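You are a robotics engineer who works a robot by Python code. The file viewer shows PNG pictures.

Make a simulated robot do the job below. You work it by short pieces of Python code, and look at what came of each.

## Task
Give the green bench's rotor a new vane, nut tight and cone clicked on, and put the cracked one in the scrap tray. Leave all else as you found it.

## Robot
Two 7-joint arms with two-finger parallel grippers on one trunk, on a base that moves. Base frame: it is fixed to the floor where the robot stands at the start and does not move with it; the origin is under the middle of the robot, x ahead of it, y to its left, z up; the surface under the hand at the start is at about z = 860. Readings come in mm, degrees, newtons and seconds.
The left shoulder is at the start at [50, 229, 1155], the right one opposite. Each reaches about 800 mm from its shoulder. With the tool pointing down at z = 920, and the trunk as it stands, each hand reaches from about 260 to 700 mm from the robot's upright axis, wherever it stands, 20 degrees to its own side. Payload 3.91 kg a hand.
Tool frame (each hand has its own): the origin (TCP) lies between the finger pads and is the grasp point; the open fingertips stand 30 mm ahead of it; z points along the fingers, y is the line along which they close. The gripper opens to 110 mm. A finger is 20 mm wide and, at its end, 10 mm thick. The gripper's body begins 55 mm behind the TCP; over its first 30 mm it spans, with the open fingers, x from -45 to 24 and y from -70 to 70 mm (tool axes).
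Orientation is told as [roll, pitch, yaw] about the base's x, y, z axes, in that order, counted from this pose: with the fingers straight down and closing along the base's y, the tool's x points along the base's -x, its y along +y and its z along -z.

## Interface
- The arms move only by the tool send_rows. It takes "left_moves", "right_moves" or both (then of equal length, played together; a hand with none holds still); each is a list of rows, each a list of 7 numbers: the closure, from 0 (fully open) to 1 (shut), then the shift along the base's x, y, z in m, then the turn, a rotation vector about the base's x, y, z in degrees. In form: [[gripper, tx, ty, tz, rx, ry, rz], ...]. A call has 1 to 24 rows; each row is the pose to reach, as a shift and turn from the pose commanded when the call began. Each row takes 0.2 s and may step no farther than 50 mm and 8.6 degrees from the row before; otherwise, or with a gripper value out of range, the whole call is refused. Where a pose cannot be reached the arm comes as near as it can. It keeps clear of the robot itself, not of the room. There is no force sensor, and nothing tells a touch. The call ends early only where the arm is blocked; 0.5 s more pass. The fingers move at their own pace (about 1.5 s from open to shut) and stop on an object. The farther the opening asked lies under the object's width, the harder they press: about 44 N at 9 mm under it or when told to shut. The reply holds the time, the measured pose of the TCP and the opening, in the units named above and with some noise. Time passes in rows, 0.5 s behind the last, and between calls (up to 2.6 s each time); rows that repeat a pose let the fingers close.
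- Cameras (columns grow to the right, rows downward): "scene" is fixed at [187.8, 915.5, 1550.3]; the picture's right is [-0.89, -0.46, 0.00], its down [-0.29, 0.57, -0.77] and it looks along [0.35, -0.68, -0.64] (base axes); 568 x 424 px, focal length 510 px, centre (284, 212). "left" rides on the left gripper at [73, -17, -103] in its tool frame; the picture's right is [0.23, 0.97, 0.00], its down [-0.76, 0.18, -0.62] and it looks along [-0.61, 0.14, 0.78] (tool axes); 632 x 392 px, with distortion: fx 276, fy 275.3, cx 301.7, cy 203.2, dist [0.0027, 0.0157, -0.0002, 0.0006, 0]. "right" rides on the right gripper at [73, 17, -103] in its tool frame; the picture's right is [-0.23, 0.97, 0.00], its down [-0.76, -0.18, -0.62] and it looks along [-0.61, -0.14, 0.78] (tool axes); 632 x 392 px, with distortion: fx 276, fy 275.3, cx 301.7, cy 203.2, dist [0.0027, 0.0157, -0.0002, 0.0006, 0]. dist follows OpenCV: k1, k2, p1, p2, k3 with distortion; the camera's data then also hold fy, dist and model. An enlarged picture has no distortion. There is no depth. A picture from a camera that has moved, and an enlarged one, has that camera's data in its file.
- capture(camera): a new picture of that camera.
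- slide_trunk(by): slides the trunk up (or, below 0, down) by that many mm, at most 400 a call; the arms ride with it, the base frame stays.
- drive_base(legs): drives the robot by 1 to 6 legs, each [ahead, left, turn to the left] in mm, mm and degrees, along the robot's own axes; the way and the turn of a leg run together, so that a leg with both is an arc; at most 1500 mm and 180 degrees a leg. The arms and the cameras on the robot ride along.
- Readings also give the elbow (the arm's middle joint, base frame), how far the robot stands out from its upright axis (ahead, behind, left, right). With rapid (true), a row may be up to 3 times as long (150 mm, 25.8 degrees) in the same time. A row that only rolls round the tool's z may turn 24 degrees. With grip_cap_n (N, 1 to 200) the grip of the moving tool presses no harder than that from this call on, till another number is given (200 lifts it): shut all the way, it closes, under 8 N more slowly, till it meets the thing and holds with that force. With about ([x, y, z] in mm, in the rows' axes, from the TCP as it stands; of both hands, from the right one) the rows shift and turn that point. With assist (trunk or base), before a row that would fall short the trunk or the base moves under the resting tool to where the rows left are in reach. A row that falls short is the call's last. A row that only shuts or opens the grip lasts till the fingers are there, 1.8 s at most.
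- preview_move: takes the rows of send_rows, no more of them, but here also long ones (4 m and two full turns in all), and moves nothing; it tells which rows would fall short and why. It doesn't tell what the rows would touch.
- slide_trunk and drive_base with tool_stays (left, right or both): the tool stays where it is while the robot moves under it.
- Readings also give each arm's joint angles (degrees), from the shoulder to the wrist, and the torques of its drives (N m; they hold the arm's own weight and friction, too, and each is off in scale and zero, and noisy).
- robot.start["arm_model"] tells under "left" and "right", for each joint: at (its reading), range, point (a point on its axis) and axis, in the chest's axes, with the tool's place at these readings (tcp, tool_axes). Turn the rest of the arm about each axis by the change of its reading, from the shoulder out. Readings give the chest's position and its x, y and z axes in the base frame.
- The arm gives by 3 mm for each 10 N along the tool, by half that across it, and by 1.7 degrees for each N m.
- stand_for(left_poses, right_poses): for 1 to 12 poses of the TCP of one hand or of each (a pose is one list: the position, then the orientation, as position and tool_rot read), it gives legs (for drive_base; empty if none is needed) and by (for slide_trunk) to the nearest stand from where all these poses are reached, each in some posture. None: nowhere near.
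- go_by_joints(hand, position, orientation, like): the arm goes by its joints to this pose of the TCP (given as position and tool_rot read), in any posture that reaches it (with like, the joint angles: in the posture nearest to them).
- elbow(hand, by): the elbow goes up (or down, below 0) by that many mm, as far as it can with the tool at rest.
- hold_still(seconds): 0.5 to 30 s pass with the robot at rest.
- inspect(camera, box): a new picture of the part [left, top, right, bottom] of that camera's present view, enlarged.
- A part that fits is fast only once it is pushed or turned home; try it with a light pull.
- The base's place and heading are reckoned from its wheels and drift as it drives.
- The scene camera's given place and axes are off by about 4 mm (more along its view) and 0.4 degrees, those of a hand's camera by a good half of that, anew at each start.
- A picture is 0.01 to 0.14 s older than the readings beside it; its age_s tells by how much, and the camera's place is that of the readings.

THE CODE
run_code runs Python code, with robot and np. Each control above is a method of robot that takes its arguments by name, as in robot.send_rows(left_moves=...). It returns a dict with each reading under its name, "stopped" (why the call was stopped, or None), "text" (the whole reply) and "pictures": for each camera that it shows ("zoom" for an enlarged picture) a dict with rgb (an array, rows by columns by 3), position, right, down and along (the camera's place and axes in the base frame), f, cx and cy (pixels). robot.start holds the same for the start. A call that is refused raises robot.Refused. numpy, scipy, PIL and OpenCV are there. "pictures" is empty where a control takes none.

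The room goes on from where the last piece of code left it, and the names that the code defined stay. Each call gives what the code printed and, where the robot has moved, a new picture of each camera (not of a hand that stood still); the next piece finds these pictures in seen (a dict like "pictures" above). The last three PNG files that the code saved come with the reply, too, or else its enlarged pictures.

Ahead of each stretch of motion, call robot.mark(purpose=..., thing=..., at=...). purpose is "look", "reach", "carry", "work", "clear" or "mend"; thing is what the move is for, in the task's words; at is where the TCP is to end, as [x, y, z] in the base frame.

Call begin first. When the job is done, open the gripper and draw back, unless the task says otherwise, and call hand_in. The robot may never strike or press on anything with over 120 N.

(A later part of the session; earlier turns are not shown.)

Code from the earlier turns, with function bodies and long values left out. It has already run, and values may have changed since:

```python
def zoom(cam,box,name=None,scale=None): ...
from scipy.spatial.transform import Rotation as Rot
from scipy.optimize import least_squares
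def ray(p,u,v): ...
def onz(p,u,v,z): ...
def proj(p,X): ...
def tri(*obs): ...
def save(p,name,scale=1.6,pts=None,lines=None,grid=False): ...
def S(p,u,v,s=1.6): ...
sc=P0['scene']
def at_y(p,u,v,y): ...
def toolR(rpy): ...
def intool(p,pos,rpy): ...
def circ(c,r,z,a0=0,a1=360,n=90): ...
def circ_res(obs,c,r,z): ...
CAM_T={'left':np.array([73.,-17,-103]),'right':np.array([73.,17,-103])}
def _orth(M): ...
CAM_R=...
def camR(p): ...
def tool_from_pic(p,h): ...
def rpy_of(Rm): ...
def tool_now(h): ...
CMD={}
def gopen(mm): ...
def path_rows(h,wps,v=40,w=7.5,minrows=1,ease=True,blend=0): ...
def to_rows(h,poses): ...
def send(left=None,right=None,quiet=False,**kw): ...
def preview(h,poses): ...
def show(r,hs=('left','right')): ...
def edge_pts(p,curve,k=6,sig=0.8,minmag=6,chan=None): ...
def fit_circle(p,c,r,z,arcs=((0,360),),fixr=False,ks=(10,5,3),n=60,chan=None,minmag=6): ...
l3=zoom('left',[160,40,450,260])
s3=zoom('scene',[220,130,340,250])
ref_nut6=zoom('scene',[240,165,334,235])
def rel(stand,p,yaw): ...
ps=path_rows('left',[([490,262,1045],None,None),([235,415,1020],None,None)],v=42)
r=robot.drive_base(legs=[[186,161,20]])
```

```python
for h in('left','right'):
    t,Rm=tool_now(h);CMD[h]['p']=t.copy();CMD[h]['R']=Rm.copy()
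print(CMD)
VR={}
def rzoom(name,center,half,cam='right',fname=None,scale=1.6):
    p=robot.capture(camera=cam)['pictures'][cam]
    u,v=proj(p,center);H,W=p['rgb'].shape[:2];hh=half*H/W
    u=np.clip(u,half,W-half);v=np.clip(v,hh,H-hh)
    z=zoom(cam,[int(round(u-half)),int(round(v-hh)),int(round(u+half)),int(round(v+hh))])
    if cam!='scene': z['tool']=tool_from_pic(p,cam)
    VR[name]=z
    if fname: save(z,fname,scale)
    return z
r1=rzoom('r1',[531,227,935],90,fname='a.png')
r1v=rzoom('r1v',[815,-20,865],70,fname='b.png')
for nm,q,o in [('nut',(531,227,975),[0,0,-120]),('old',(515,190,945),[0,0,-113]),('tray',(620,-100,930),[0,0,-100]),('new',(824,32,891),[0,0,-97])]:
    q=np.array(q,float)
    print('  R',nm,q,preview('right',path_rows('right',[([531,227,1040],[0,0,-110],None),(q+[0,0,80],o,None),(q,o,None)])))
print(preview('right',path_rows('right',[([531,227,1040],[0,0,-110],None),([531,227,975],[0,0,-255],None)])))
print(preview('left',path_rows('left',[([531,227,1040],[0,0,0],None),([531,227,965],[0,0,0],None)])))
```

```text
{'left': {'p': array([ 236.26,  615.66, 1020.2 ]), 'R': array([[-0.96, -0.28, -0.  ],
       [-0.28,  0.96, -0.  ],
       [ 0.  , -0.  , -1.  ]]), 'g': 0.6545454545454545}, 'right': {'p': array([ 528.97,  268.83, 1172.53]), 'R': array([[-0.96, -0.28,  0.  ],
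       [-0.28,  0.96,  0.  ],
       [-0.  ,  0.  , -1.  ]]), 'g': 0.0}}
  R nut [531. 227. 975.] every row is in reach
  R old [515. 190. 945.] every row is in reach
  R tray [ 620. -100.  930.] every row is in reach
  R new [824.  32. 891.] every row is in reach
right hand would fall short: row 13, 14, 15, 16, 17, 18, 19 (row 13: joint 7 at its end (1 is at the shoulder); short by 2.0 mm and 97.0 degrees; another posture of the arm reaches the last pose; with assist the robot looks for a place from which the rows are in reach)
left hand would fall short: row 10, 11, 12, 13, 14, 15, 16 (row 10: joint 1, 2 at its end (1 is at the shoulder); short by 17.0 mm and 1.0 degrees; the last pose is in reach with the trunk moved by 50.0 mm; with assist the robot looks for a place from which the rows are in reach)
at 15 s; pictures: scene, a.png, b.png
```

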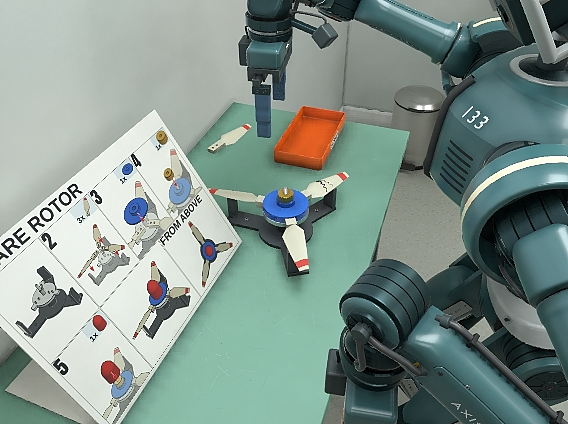

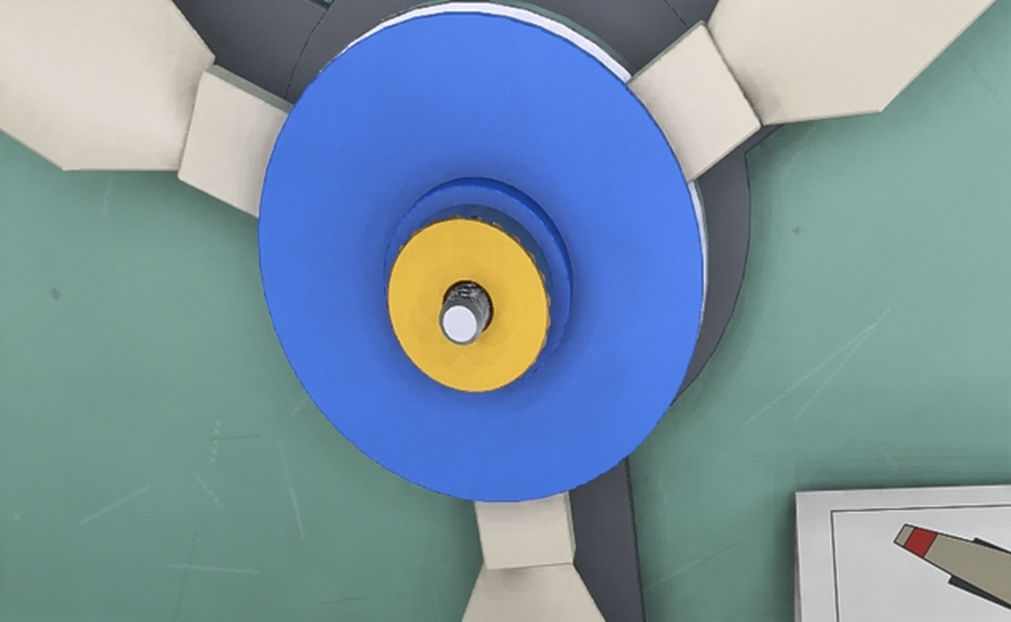

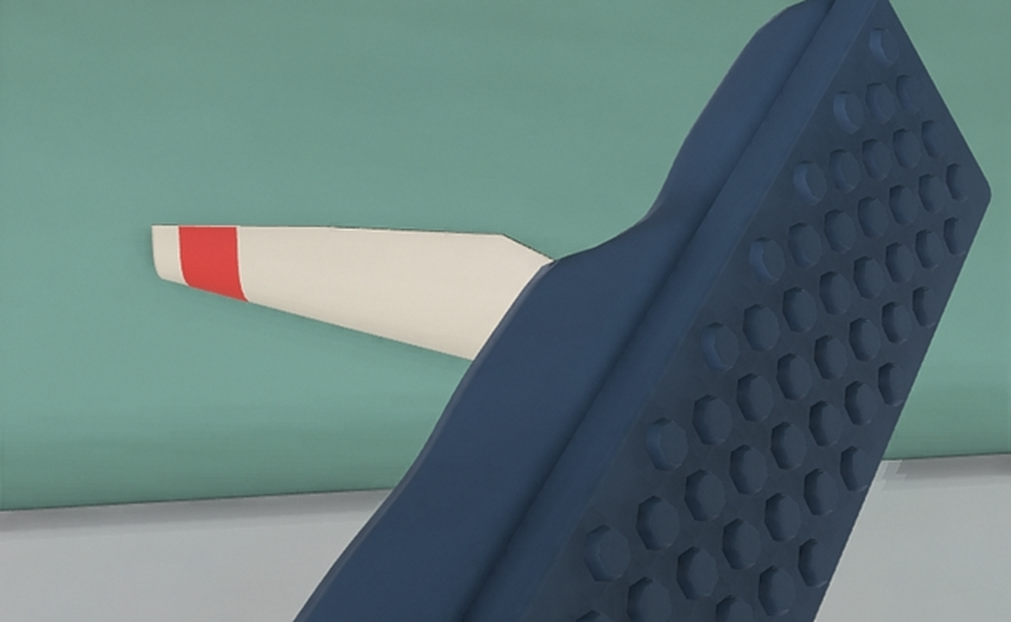

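```python
def to_rows(h,poses):
    c=CMD[h];rows=[];prev=np.zeros(3)
    for p,Rm,g in poses:
        v=np.degrees(Rot.from_matrix(Rm@c['R'].T).as_rotvec());a=np.linalg.norm(v)
        if a>1e-6:
            cand=[v*(1+k*360/a) for k in(-1,0,1)];v=min(cand,key=lambda w:np.linalg.norm(w-prev))
        prev=v
        rows.append([float(g)]+((p-c['p'])/1000).tolist()+v.tolist())
    return rows
for y2 in (-150,-200,-230,-255):
    print(y2,preview('right',path_rows('right',[([531,227,1040],[0,0,-110],None),([531,227,975],[0,0,y2],None)])))
rim=[S(r1,*uv) for uv in [(259,235),(470,12),(702,280),(500,501),(330,410),(630,80)]]
f=least_squares(lambda x:circ_res(rim,x[:2],x[2],932),[532,228,42]);print(f.x,f.fun)
x,E,e=fit_circle(r1,f.x[:2],f.x[2],932,chan=[-1,0,1]);print('disc',x,e);r1['disc']=E
x2,E,e=fit_circle(r1,x[:2],15,958,chan=[1,0,-1]);print('nut',x2,e);r1['nut']=E
print(onz(*S(r1,461,323),972))
for uv in [(0,511),(390,488),(1010,454)]: print(onz(*S(r1v,*uv),860))
for uv in [(152,226),(502,235)]: print(onz(*S(r1v,*uv),861))
```

```text
-150 every row is in reach
-200 every row is in reach
-230 every row is in reach
-255 every row is in reach
[525.25 223.18  44.35] [ 0.43 -0.44 -0.58  0.57 -0.69  0.71]
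disc [525.9  222.68  44.58 932.  ] 0.05351078534262754
nut [525.56 222.94  15.08 958.  ] 0.036398521047005694
[525.05 223.41 972.  ]
[ 906.27 -196.16  860.  ]
[889.77 -76.67 860.  ]
[865.26 108.29 860.  ]
[ 792.97 -106.24  861.  ]
[790.75 -14.82 861.  ]
at 15 s; pictures: scene
```

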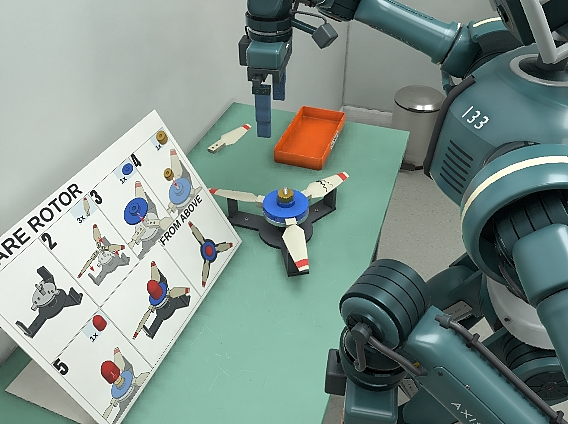

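```python
robot.mark(purpose='reach',thing='nut',at=[526,223,976])
ps=path_rows('right',[([526,223,1070],[0,0,-113],gopen(70))],v=40,w=8.3)
r=send(right=ps)
r2=rzoom('r2',[526,223,935],110,fname='a.png')
```

```text
right: read [ 526.1  223.9 1072.4] [   0.1    0.  -113.1] open 70.0 cmd [ 526.  223. 1070.] [   0.    0. -113.]
   cam-tcp [ 525.35  224.16 1071.06] [   0.01    0.03 -113.1 ] err [-0.65  1.16  1.06]
   q [119.7, 21.8, -104.9, 103.0, -63.8, 81.6, 25.2] tau [9.87, 0.96, 7.92, -2.52, 0.14, -0.08, 0.07]
   t 18.6 stopped None chest [130.3, 151.3, 1156.6] ["right joints allow a turn about the tool's z of: [180.0, -200.0]"]
at 19 s; pictures: scene, right, a.png
```

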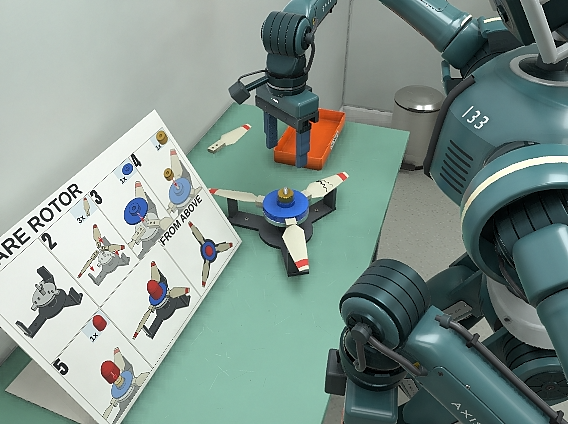

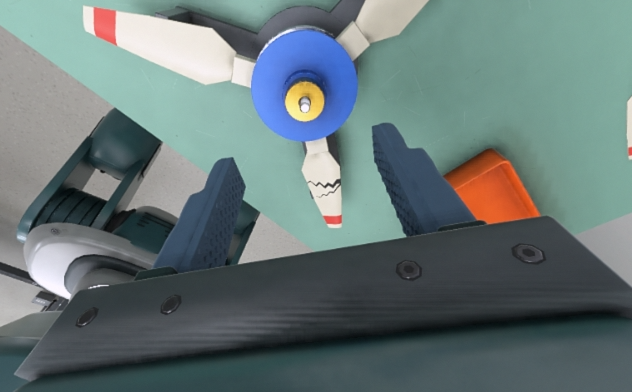

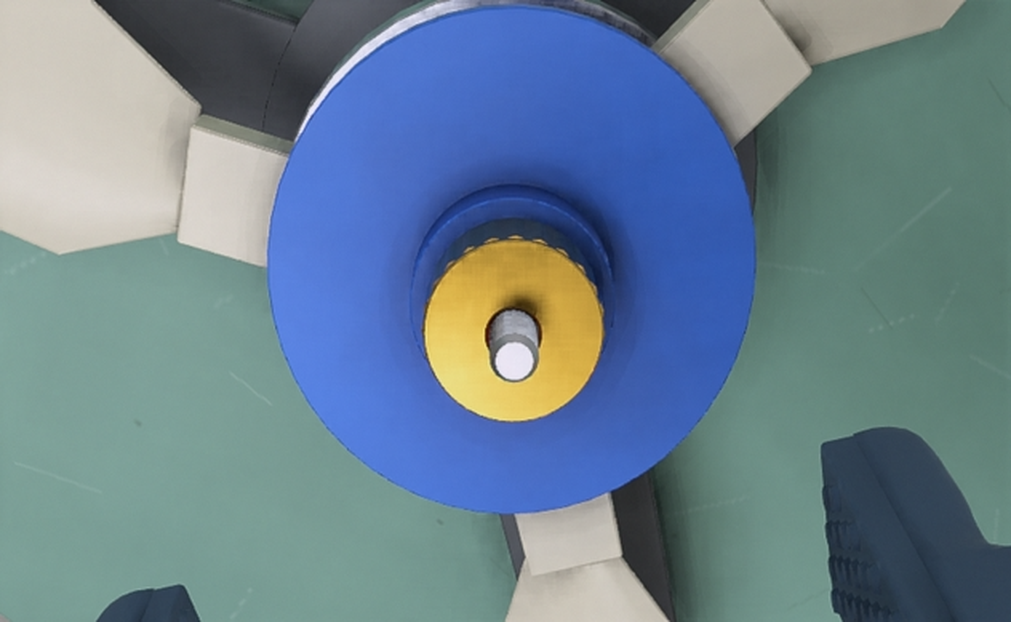

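```python
def auto_circles(p,c,items):
    out={}
    for nm,rr,z,chan,arcs in items:
        x,E,e=fit_circle(p,c,rr,z,chan=chan,arcs=arcs,ks=(22,10,5,3));p[nm]=E;out[nm]=x;print(nm,x,round(e,3),len(E))
    return out
full=((0,360),)
o=auto_circles(r2,[526,223],[('disc',44.5,932,[-1,0,1],full),('nut',15,958,[1,0,-1],full)])
print(onz(*S(r2,514,361),972))
r2w=rzoom('r2w',[526,223,935],250)
ps=path_rows('right',[([526.5,223,1040],[0,0,-182],gopen(60)),([527,223,1010],[0,0,-250],gopen(52))],v=40,w=8.3)
r=send(right=ps)
r3=rzoom('r3',[526,223,940],130,fname='a.png')
```

```text
disc [528.42 224.92  44.93 932.  ] 0.039 60
nut [528.87 225.22  15.2  958.  ] 0.049 59
[529.16 225.56 972.  ]
right: read [ 526.7  224.  1011.3] [  0.2  -0.1 110.2] open 52.3 cmd [ 527.  223. 1010.] [  0.   0. 110.]
   cam-tcp [ 527.17  223.2  1011.53] [  0.18  -0.07 110.06] err [0.17 0.2  1.53]
   q [130.9, 12.4, -128.7, 105.6, -52.3, 58.6, 154.2] tau [9.36, 1.26, 5.68, -3.8, 0.12, -0.05, 0.04]
   t 22.4 stopped None chest [130.3, 151.4, 1157.0] ["right joints allow a turn about the tool's z of: [40.0, -340.0]"]
at 22 s; pictures: scene, right, a.png
```

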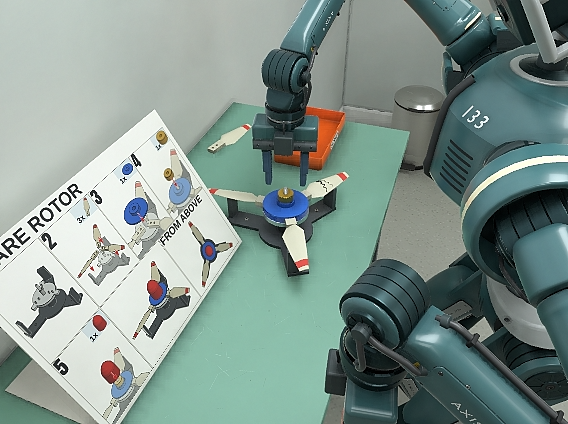

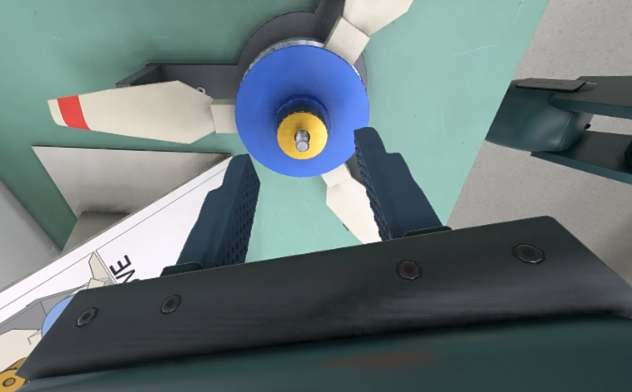

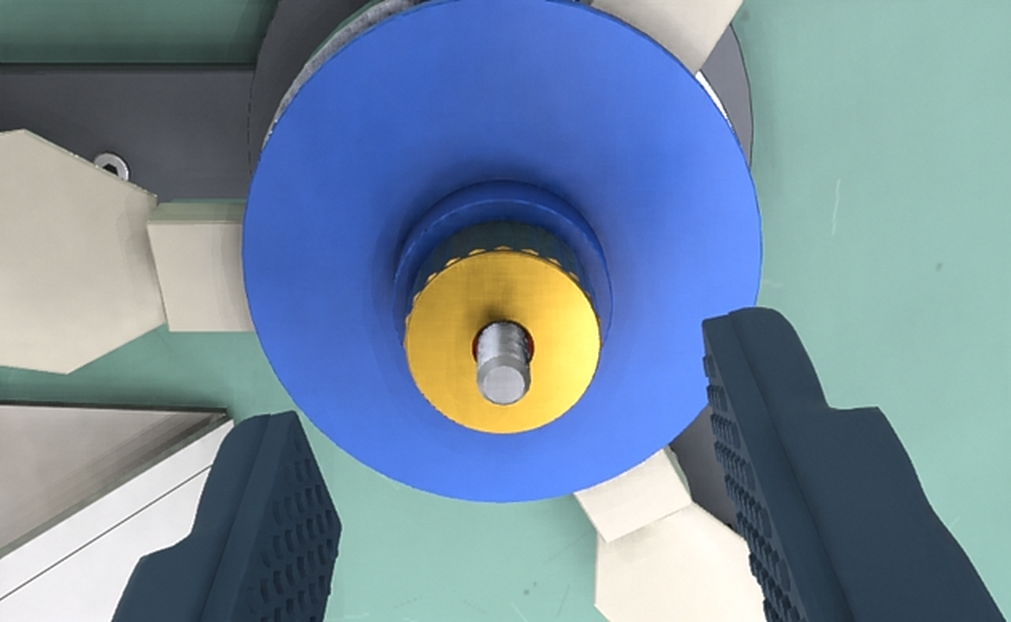

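```python
o=auto_circles(r3,[526,224],[('disc',44.5,932,[-1,0,1],full),('nut',15,958,[1,0,-1],full)])
MOUNT={'right':np.zeros(6),'left':np.zeros(6)}
def corr(p,m=None,h='right'):
    m=MOUNT[h] if m is None else m
    t,Rm=p['tool'] if 'tool' in p else tool_from_pic(p,h)
    Rc=Rm@Rot.from_rotvec(np.radians(m[3:])).as_matrix()@CAM_R[h]
    q=dict(p);q['position']=t+Rm@(CAM_T[h]+m[:3]);q['right'],q['down'],q['along']=Rc.T;return q
def onz_v(p,E,z):
    E=np.atleast_2d(E);d=np.array(p['along'])+((E[:,:1]-p['cx'])/p['f'])*np.array(p['right'])+((E[:,1:]-p['cy'])/p['f'])*np.array(p['down'])
    o=np.array(p['position']);return o+d*((z-o[2])/d[:,2:3])
def far_side(p,E,c,z,marg=0):
    X=onz_v(p,E,z);n=X[:,:2]-np.array(c[:2]);n/=np.linalg.norm(n,axis=1,keepdims=True)
    return E[((np.array(p['position'])[:2]-X[:,:2])*n).sum(1)<marg]
def U(u,v,s=1.6): return np.array([(u+.5)/s-.5,(v+.5)/s-.5])
# point features (shown pixels at 1.6x)
PTS={'stud':[(r1,461,323),(r2,514,361),(r3,502,383)],
 'cA':[(r1,204,71),(r2,622,556)],'cB':[(r1,178,177),(r2,532,574),(r3,607,542)],
 'lA':[(r1,700,22),(r2,178,241)],'lB':[(r1,761,124),(r2,191,125)],
 'fA':[(r1,573,563),(r3,170,331)],'fB':[(r1,484,569),(r2,811,70),(r3,148,221)]}
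for k,v in PTS.items(): print(k,tri(*[S(*a) for a in v]))
```

```text
disc [526.91 221.87  45.43 932.  ] 0.04 51
nut [526.97 221.35  15.35 958.  ] 0.047 57
stud (array([527.06, 223.23, 965.3 ]), [0.85, 0.8, 0.56])
cA (array([502.47, 153.61, 890.03]), [7.74, 7.74])
cB (array([ 511.78,  204.3 , 1018.11]), [21.0, 13.12, 10.42])
lA (array([481.11, 265.41, 920.88]), [1.22, 1.22])
lB (array([497.12, 278.2 , 920.89]), [1.11, 1.11])
fA (array([586.66, 240.68, 924.78]), [0.88, 0.88])
fB (array([590.29, 220.92, 921.98]), [1.5, 0.86, 0.71])
at 22 s; pictures: none, as the robot has not moved
```

```python
PTS={'stud':[(r1,461,323),(r2,514,361),(r3,502,383)],
 'cA':[(r1,204,71),(r2,532,574)],'cB':[(r1,178,177),(r2,622,556)],
 'lA':[(r1,700,24),(r2,178,241),(r3,692,503)],'lB':[(r1,761,124),(r2,191,125),(r3,607,542)],
 'fA':[(r1,573,563),(r3,170,331)],'fB':[(r1,484,569),(r2,811,70),(r3,148,221)]}
CIR={'disc':[(p,far_side(p,p['disc'],(527,223),930,-5)) for p in (r1,r2,r3)],
     'nut':[(p,far_side(p,p['nut'],(527,223),955,25)) for p in (r1,r2,r3)]}
def bundle(PTS,CIR,c0,cz,verbose=True,posenoise=0.08):
    pk=list(PTS);ck=list(CIR)
    views=[]
    for v in list(PTS.values())+list(CIR.values()):
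        for a in v:
            if not any(a[0] is w for w in views): views.append(a[0])
    X0=[tri(*[S(corr(p),u,v) for p,u,v in PTS[k]])[0] for k in pk]
    x0=np.r_[MOUNT['right'],c0,np.ravel([cz[k] for k in ck]),np.ravel(X0),np.zeros(6*len(views))]
    n1=8+2*len(ck);n2=n1+3*len(pk)
    def f(x):
        res=[x[:3]/2.5,x[3:6]/0.25];pv=x[n2:].reshape(-1,6);res+=[(pv[:,:3]/posenoise).ravel(),(pv[:,3:]/0.015).ravel()]
        cp={id(w):corr(w,x[:6]+pv[i]) for i,w in enumerate(views)}
        for i,k in enumerate(ck):
            for p,E in CIR[k]:
                X=onz_v(cp[id(p)],E,x[9+2*i]);res.append((np.hypot(X[:,0]-x[6],X[:,1]-x[7])-x[8+2*i])/0.15)
        for i,k in enumerate(pk):
            for p,u,v in PTS[k]: res.append((proj(cp[id(p)],x[n1+3*i:n1+3*i+3])-U(u,v))/0.8)
        return np.concatenate(res)
    s=least_squares(f,x0,loss='soft_l1',f_scale=1.5)
    sd=np.sqrt(np.diag(np.linalg.inv(s.jac.T@s.jac)))
    out={'mount':s.x[:6],'c':s.x[6:8]}
    for i,k in enumerate(ck): out[k]=s.x[8+2*i:10+2*i]
    for i,k in enumerate(pk): out[k]=s.x[n1+3*i:n1+3*i+3]
    if verbose:
        for k,v in out.items(): print(k,v)
        print('sd',sd[:n1],'rms',np.sqrt(np.mean(s.fun**2)).round(2),'max',np.abs(s.fun).max().round(2))
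    return out
B=bundle(PTS,CIR,[527,223],{'disc':(44,930),'nut':(15,955)})
MOUNT['right']=B['mount'].copy()
def in_tool(p,h='right'):
    t,Rm=p['tool'];return intool(corr(p,h=h),t,rpy_of(Rm))
for p,uvs in ((r3,[(295,411),(341,527),(703,320)]),(r2,[(181,585),(821,445)])):
    for uv in uvs: print(uv,onz(*S(in_tool(p),*uv),30))
```

```text
mount [-4.84 -1.35  0.03 -0.23  0.24  0.65]
c [527.22 223.55]
disc [ 43.72 938.11]
nut [ 14.92 962.22]
stud [527.31 223.49 974.53]
cA [495.28 172.8  933.57]
cB [512.91 165.08 933.84]
lA [483.95 265.08 934.56]
lB [499.09 276.98 933.8 ]
fA [585.43 240.5  932.59]
fB [587.43 220.74 933.13]
sd [0.39 0.57 2.5  0.05 0.1  0.34 0.09 0.09 0.07 2.53 0.04 2.52] rms 0.55 max 2.84
(295, 411) [  6.17 -28.53  30.  ]
(341, 527) [-13.76 -28.68  30.  ]
(703, 320) [ 5.95 28.1  30.  ]
(181, 585) [  6.29 -37.81  30.  ]
(821, 445) [ 5.67 37.   30.  ]
at 22 s; pictures: none, as the robot has not moved
```

```python
s4=zoom('scene',[240,155,334,225]);save(s4,'a.png',1.8)
for p in (r1,r2,r3):
    print([onz(*S(corr(p),*uv),865.5) for uv in {id(r1):[(55,294),(797,231)],id(r2):[(138,423),(440,521)],id(r3):[(940,266),(527,592)]}[id(p)]])
```

```text
[array([550.09, 111.57, 865.5 ]), array([528.37, 289.63, 865.5 ])]
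[array([420.65, 236.24, 865.5 ]), array([464.65, 169.77, 865.5 ])]
[array([420.32, 235.93, 865.5 ]), array([505.89, 343.63, 865.5 ])]
at 22 s; pictures: a.png
```

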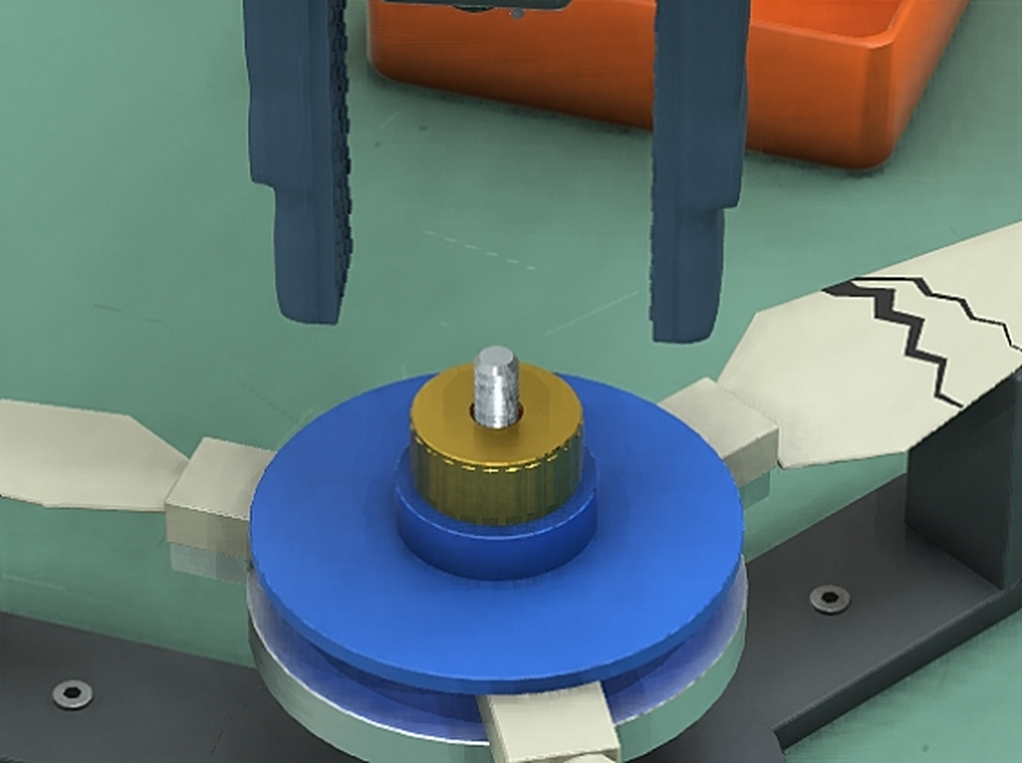

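```python
MOUNT['right'][2]=6.5
AX=np.array([527.2,223.55])
ps=path_rows('right',[([527.1,223.4,990],None,gopen(46)),([527.1,223.4,972.4],None,gopen(42))],v=14)
ps.append((ps[-1][0],ps[-1][1],gopen(19)))
r=send(right=ps)
r4=rzoom('r4',[*AX,955],55,fname='a.png')
s5=zoom('scene',[240,155,334,225]);save(s5,'b.png',1.8)
```

```text
right: read [526.5 223.7 974. ] [  0.1  -0.2 110.1] open 28.5 cmd [527.1 223.4 972.4] [  0.   0. 110.]
   cam-tcp [528.  224.6 973.8] [  0.05  -0.01 110.02] err [0.9 1.2 1.4]
   q [127.4, 10.3, -131.6, 106.0, -55.7, 53.5, 156.3] tau [9.12, 1.0, 5.95, -2.1, 0.34, 0.12, -0.02]
   t 24.2 stopped None chest [130.5, 151.4, 1157.0] ["right joints allow a turn about the tool's z of: [30.0, -340.0]"]
at 24 s; pictures: scene, right, a.png, b.png
```

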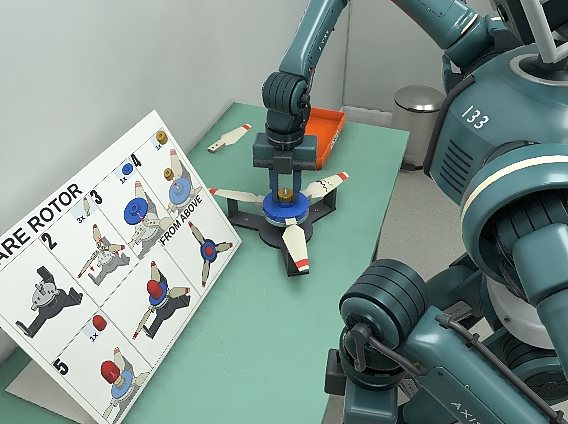

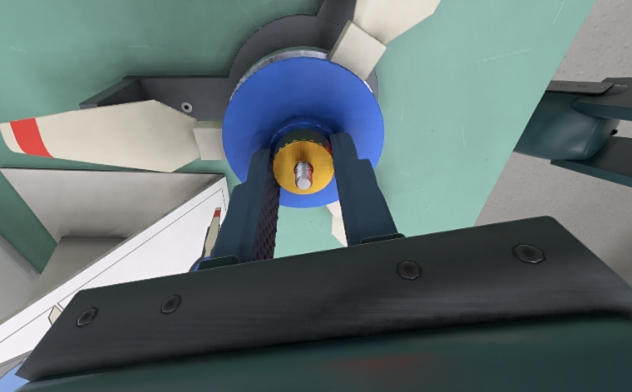

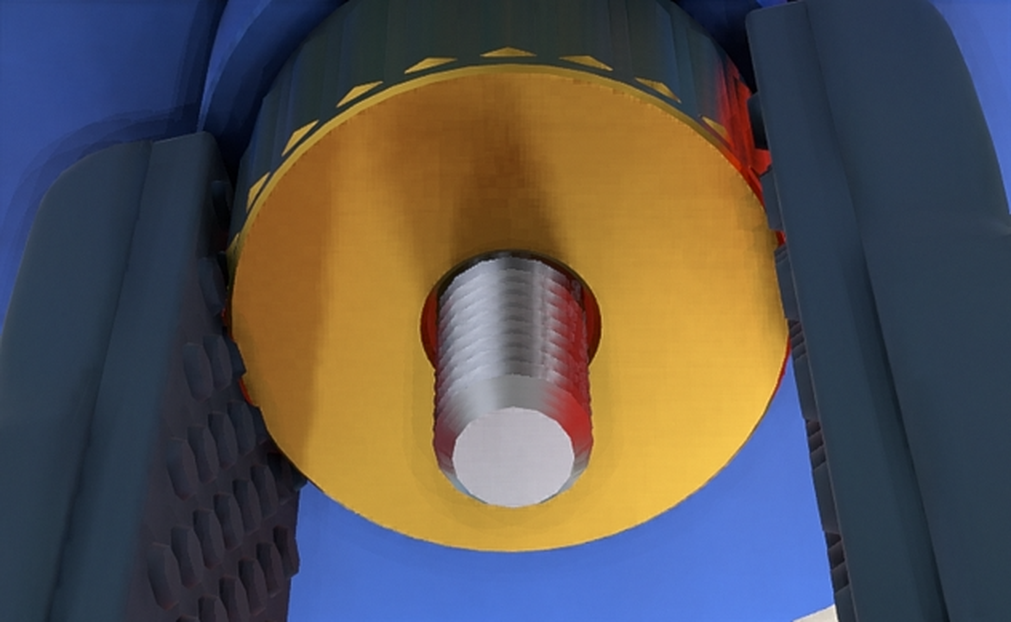

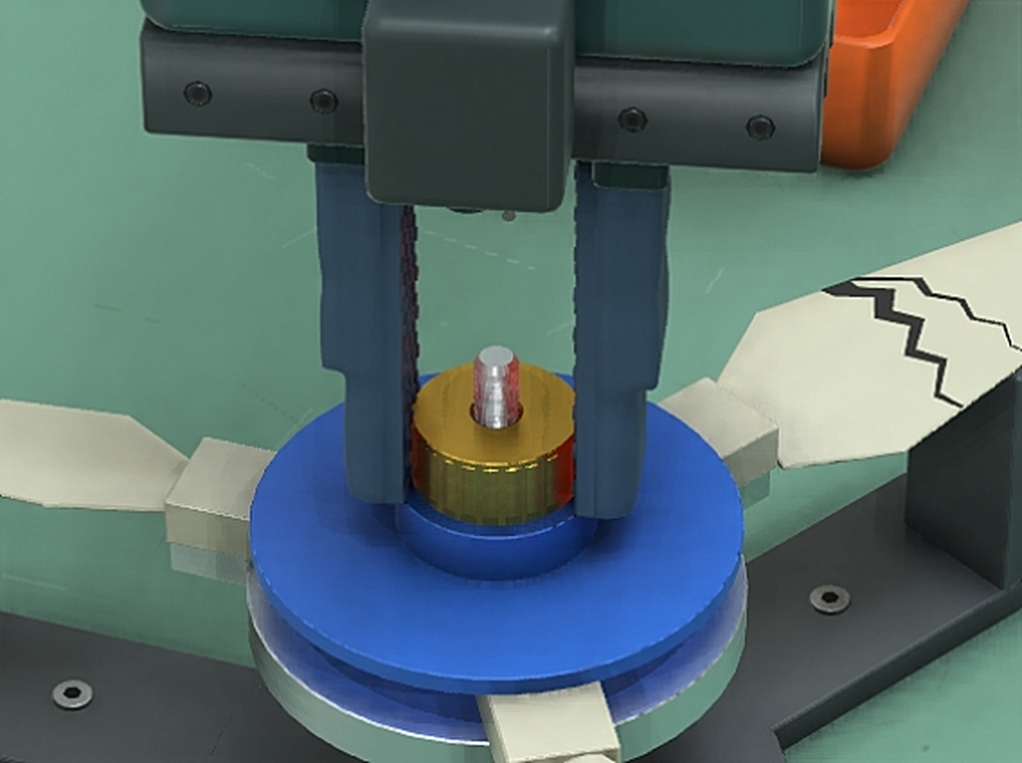

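```python
def roll_rows(h,steps,dz=0.0):
    c=CMD[h];a=np.cumsum(steps);out=[]
    for ai in a:
        out.append((c['p']+[0,0,dz*ai/a[-1]],Rot.from_euler('z',ai,degrees=True).as_matrix()@c['R'],c['g']))
    return out
robot.mark(purpose='work',thing='nut',at=[527.1,223.4,973])
try:
    r=send(right=roll_rows('right',[5,10,16,21,23,15],0.4))
except robot.Refused as e:
    print('refused',e)
    r=send(right=roll_rows('right',[5,10,16,21,23,15],0))
r5=rzoom('r5',[*AX,955],55,fname='a.png')
s6=zoom('scene',[240,155,334,225]);save(s6,'b.png',1.8)
```

```text
right: read [526.7 223.2 974.7] [   0.1    0.  -159.8] open 28.4 cmd [527.1 223.4 972.8] [   0.    0. -160.]
   cam-tcp [525.35 223.63 973.73] [   0.25   -0.   -159.95] err [-1.75  0.23  0.93]
   q [118.0, 17.2, -120.1, 106.3, -67.8, 64.3, 73.1] tau [9.89, 1.16, 8.92, -3.32, -0.34, -0.63, -0.03]
   t 25.9 stopped None chest [129.7, 150.5, 1155.6] ["right joints allow a turn about the tool's z of: [120.0, -250.0]"]
at 26 s; pictures: scene, right, a.png, b.png
```

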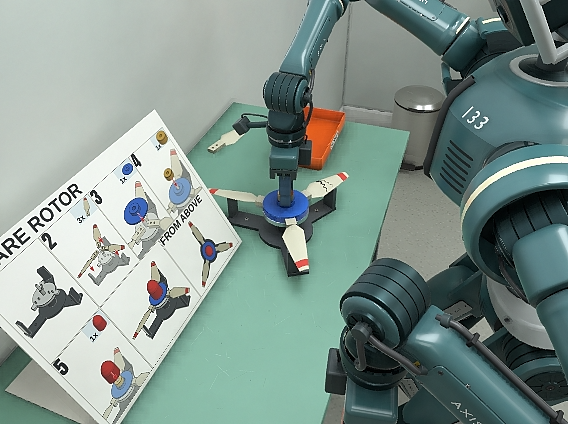

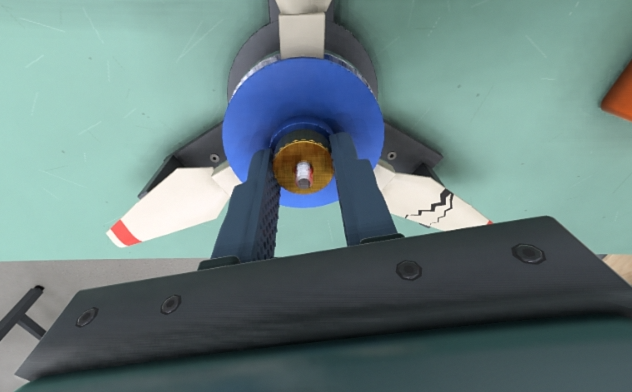

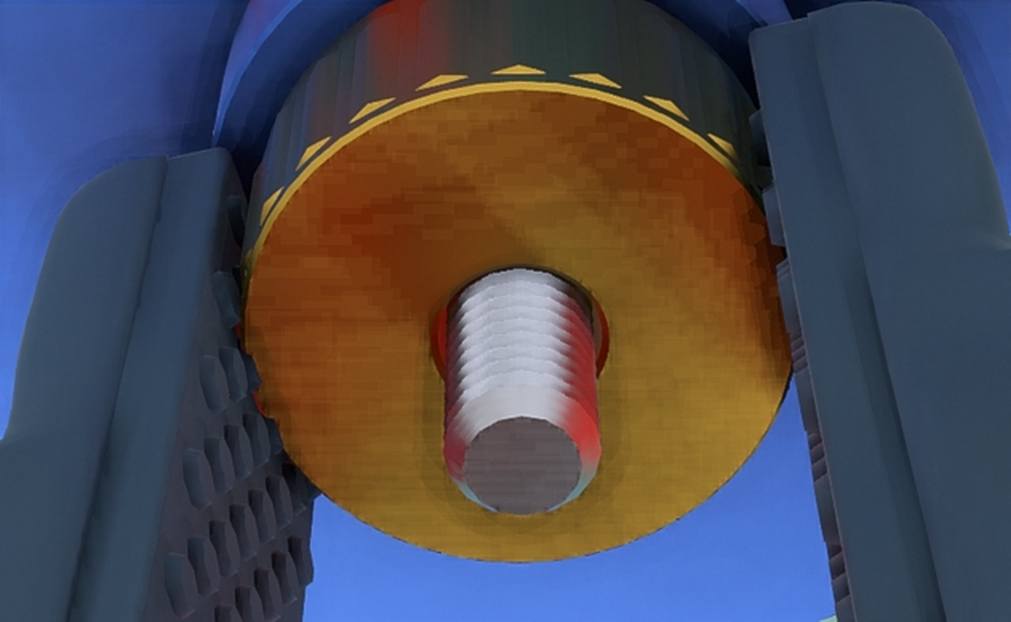

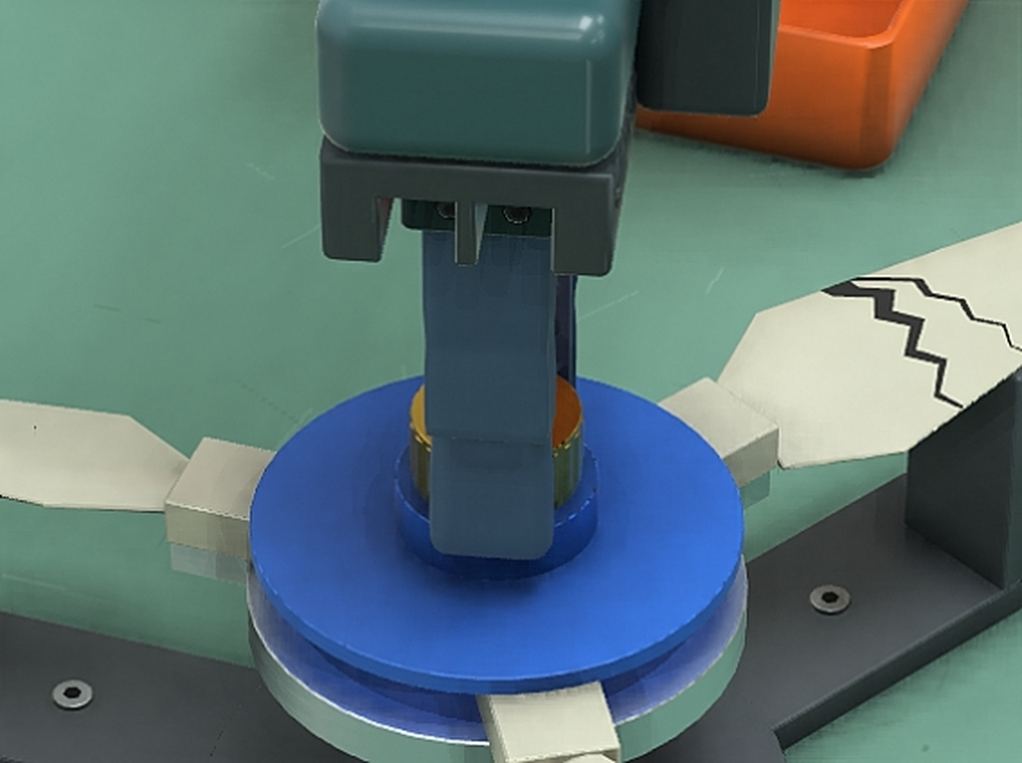

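```python
print(onz(*S(corr(r4),514,457),968),onz(*S(corr(r5),522,465),968))
r5w=rzoom('r5w',[*AX,935],130)
x,E,e=fit_circle(corr(r5w),AX,43.8,931.6,chan=[-1,0,1],ks=(12,6,3));print(x,e)
for p in (r4,r5):
    x,E,e=fit_circle(corr(p),AX,15,955.7,arcs=[(a+rpy_of(p['tool'][1])[2],b+rpy_of(p['tool'][1])[2]) for a,b in[(-60,60)]],chan=[1,0,-1],ks=(25,10,4),fixr=False);t,Rm=p['tool']
    print('nut',x,e,'in tool',Rm.T@(np.r_[x[:2],x[3]]-t))
    print([onz(*S(in_tool(p),*uv),30) for uv in ([(208,132),(747,13)] if p is r4 else [(223,148),(751,29)])])
```

```text
[527.7  224.38 968.  ] [525.82 223.38 968.  ]
[526.04 223.34  43.82 931.6 ] 0.030959654175514828
nut [527.78 224.27  14.95 955.7 ] 0.008222467954518642 in tool [ 0.24  0.3  18.1 ]
[array([  9.13, -14.64,  30.  ]), array([ 8.94, 15.52, 30.  ])]
nut [525.7  223.31  14.93 955.7 ] 0.00594557679501051 in tool [ 0.22  0.35 18.03]
[array([  9.1 , -14.53,  30.  ]), array([ 9.06, 15.46, 30.  ])]
at 26 s; pictures: 129_zoom.png
```

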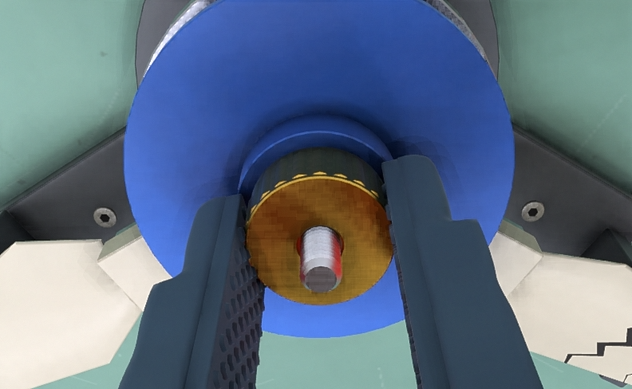

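```python
def stud_in_tool(p,guess=5.5,xy=(0.23,0.33),rr=2.6):
    q=in_tool(p);z=guess
    x,E,e=fit_circle(q,xy,rr,z,ks=(14,7,3),minmag=1.5,n=40)
    # slide along the line of sight till it lies on the nut's axis
    o=q['position'];d=np.r_[x[:2],z]-o;k=((np.array(xy)-o[:2])@d[:2])/(d[:2]@d[:2])
    return o+k*d,x[2]*k,e
for p in(r4,r5): print(stud_in_tool(p))
```

```text
(array([0.23, 0.33, 5.55]), np.float64(2.950336480323699), 0.014555684414136572)
(array([0.22, 0.36, 5.73]), np.float64(2.977731208569656), 0.03013659210117714)
at 26 s; pictures: none, as the robot has not moved
```

```python
r=send(right=roll_rows('right',[12,23,23,23,23,23,23,23,23,22,12],0.9))
r6=rzoom('r6',[*AX,955],55,fname='a.png')
s7=zoom('scene',[240,155,334,225]);save(s7,'b.png',1.8)
def nut_in_tool(p,z=18.1):
    q=in_tool(p)
    x,E,e=fit_circle(q,(0.23,0.33),15,z,arcs=[(125,235)],chan=[1,0,-1],ks=(25,10,4))
    return x,e
print(stud_in_tool(r6,6.3),nut_in_tool(r6),nut_in_tool(r5))
```

```text
right: read [528.8 224.7 975.9] [ 0.  -0.3 70. ] open 28.4 cmd [527.1 223.4 973.7] [ 0.  0. 70.]
   cam-tcp [529.71 224.66 974.04] [-0.09 -0.32 69.98] err [2.61 1.26 0.34]
   q [102.4, 23.1, -102.2, 106.3, -81.2, 79.6, -152.4] tau [9.37, 0.6, 8.37, 0.14, 0.49, 0.48, -0.12]
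   t 28.5 stopped None chest [130.9, 151.9, 1157.3] ["right joints allow a turn about the tool's z of: [350.0, -20.0]"]
(array([0.23, 0.32, 6.43]), np.float64(2.9431121146718406), 0.010539336331128135) (array([ 0.2 ,  0.31, 14.95, 18.1 ]), 0.005349840179138532) (array([ 0.21,  0.31, 14.96, 18.1 ]), 0.006482146229538799)
at 28 s; pictures: scene, right, a.png, b.png
```

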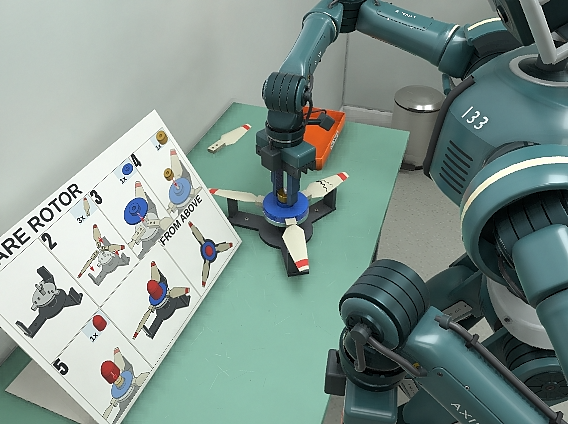

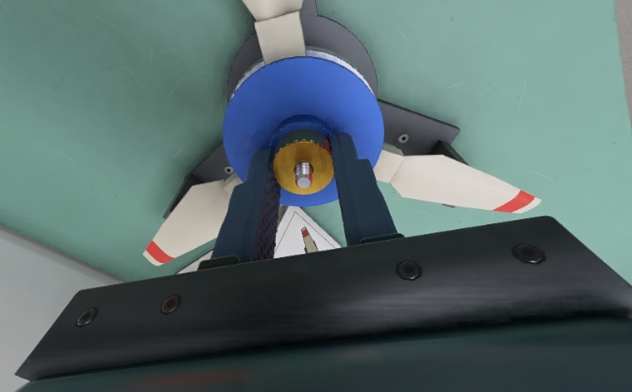

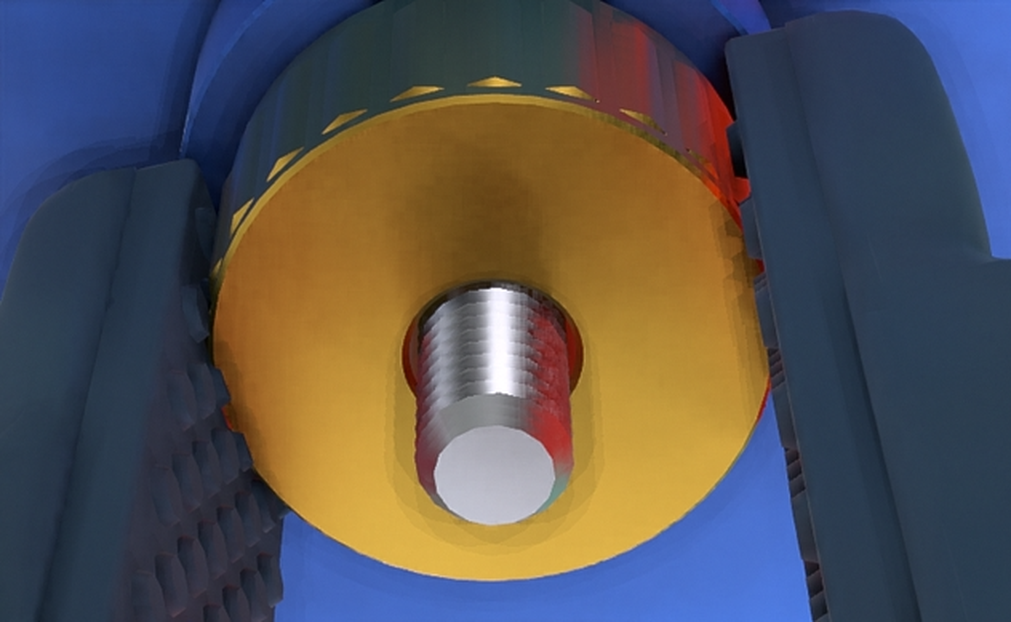

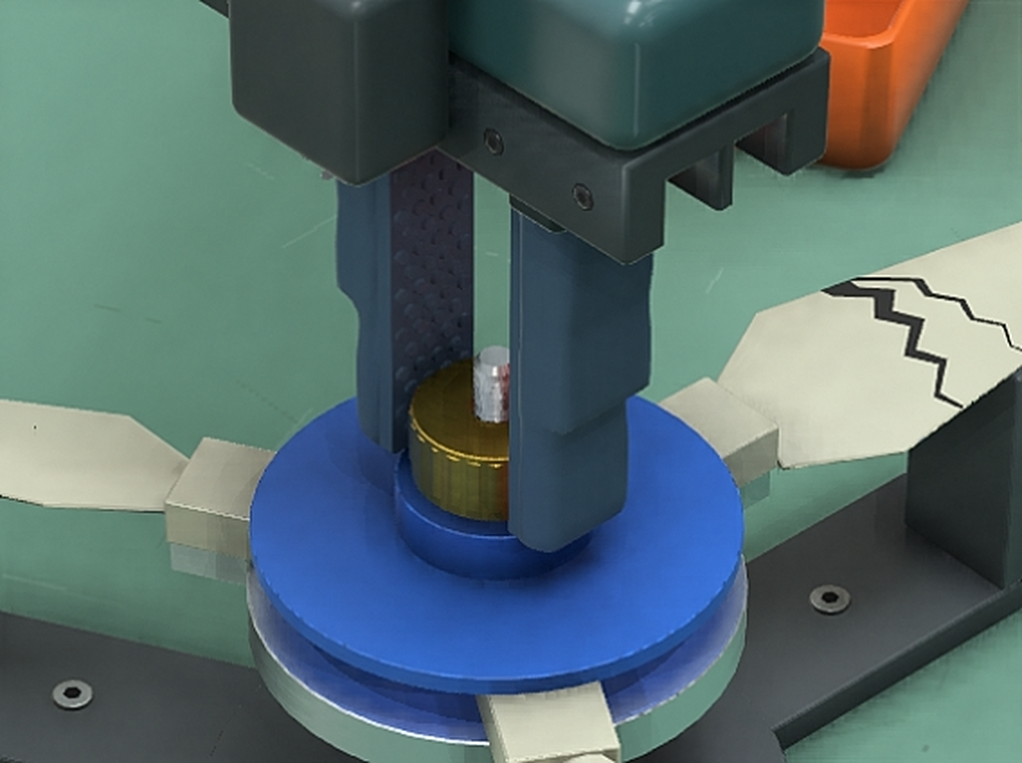

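```python
c=CMD['right']
r=send(right=path_rows('right',[(c['p']+[0,0,3],None,None)],v=2,ease=False))
r7=rzoom('r7',[*AX,955],55)
print(stud_in_tool(r7,7),nut_in_tool(r7))
save(r7,'a.png')
```

```text
right: read [528.8 224.7 975.9] [ 0.  -0.3 70.1] open 28.4 cmd [527.1 223.4 976.7] [ 0.  0. 70.]
   cam-tcp [529.72 224.58 974.01] [-0.07 -0.31 70.02] err [ 2.62  1.18 -2.69]
   q [102.4, 23.1, -102.2, 106.3, -81.2, 79.7, -152.4] tau [12.21, 1.83, 11.47, -0.13, 0.43, 0.43, 0.03]
   t 29.0 stopped None chest [131.0, 151.8, 1157.1] ["right joints allow a turn about the tool's z of: [350.0, -20.0]"]
(array([0.23, 0.32, 6.44]), np.float64(2.9444981389091365), 0.011042703636962248) (array([ 0.2 ,  0.3 , 14.96, 18.1 ]), 0.006462111328670694)
at 29 s; pictures: scene, a.png
```

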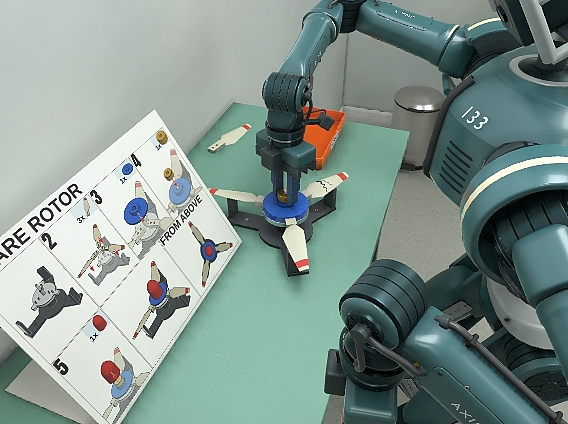

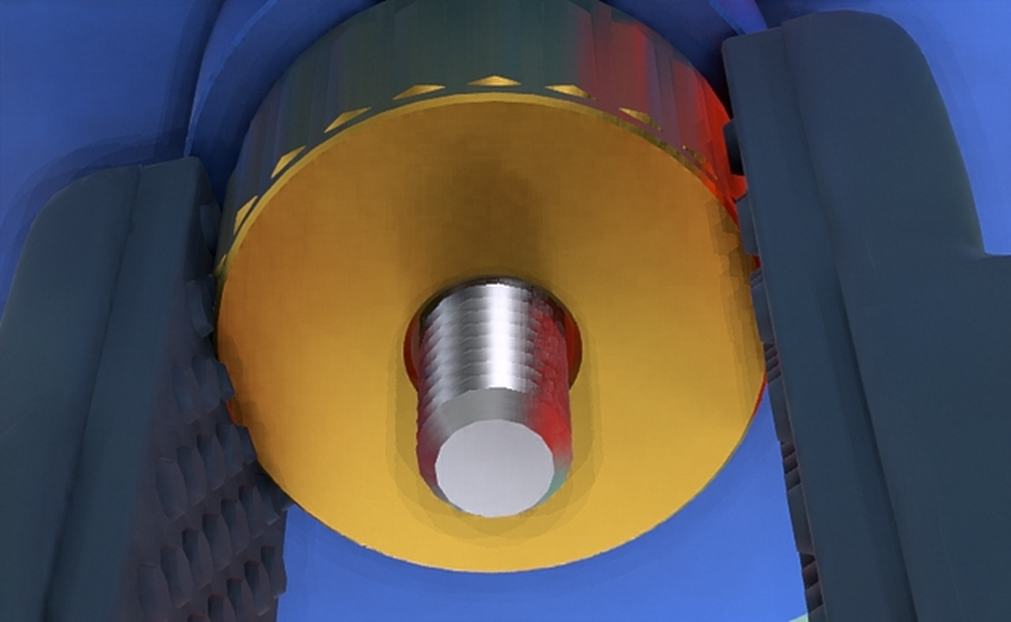

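```python
def seq_from(h):
    c=CMD[h];return [(c['p'].copy(),c['R'].copy(),c['g'])]
def add(seq,p=None,g=None,dyaw=0):
    P,Rm,G=seq[-1]
    seq.append((P.copy() if p is None else np.array(p,float),Rot.from_euler('z',dyaw,degrees=True).as_matrix()@Rm,G if g is None else g))
def add_roll(seq,total,dz=0.0,mx=23.5,first=12,last=12):
    s=np.sign(total);rest=abs(total)-first-last;n=int(np.ceil(rest/mx));steps=[first]+[rest/n]*n+[last]
    for a in steps: add(seq,p=seq[-1][0]+[0,0,dz*a/abs(total)],dyaw=s*a)
q=seq_from('right')
add(q,p=[527.1,223.4,973.5]);add(q,g=gopen(40));add_roll(q,-325);add(q,g=gopen(19))
r=send(right=q[1:])
r8=rzoom('r8',[*AX,955],55)
print(stud_in_tool(r8,6),nut_in_tool(r8))
q=seq_from('right');add_roll(q,332,dz=3.6)
r=send(right=q[1:])
r9=rzoom('r9',[*AX,955],55,fname='a.png')
print(stud_in_tool(r9,7),nut_in_tool(r9))
s8=zoom('scene',[240,155,334,225]);save(s8,'b.png',1.8)
```

```text
right: read [526.6 223.9 977.2] [ -0.3  -0.1 104.8] open 28.5 cmd [527.1 223.4 973.5] [  0.   0. 105.]
   cam-tcp [527.89 223.58 974.48] [ -0.21  -0.09 104.75] err [0.79 0.18 0.98]
   q [127.8, 10.4, -131.5, 106.3, -55.8, 53.5, 161.9] tau [8.79, 1.24, 6.32, -3.26, 0.16, 0.14, -0.02]
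   t 33.5 stopped None chest [130.8, 151.6, 1157.2] ["right joints allow a turn about the tool's z of: [30.0, -340.0]"]
(array([0.25, 0.26, 6.91]), np.float64(2.944928459142223), 0.012550092615609243) (array([ 0.4 ,  0.38, 14.89, 18.1 ]), 0.006046266126932487)
right: read [528.  225.6 976.8] [-0.2 -0.2 76.9] open 28.4 cmd [527.1 223.4 977.1] [ 0.  0. 77.]
   cam-tcp [528.07 224.18 976.14] [-0.14 -0.15 76.94] err [ 0.97  0.78 -0.96]
   q [102.3, 23.0, -101.9, 106.2, -81.2, 80.2, -159.2] tau [10.89, -0.19, 11.01, -0.46, 0.32, 0.02, -0.1]
   t 37.1 stopped None chest [131.1, 151.6, 1157.4] ["right joints allow a turn about the tool's z of: [360.0, -10.0]"]
(array([0.24, 0.31, 8.04]), np.float64(2.9416278742330615), 0.013290003181141152) (array([ 0.39,  0.36, 14.88, 18.1 ]), 0.004617225737124642)
at 37 s; pictures: scene, right, a.png, b.png
```

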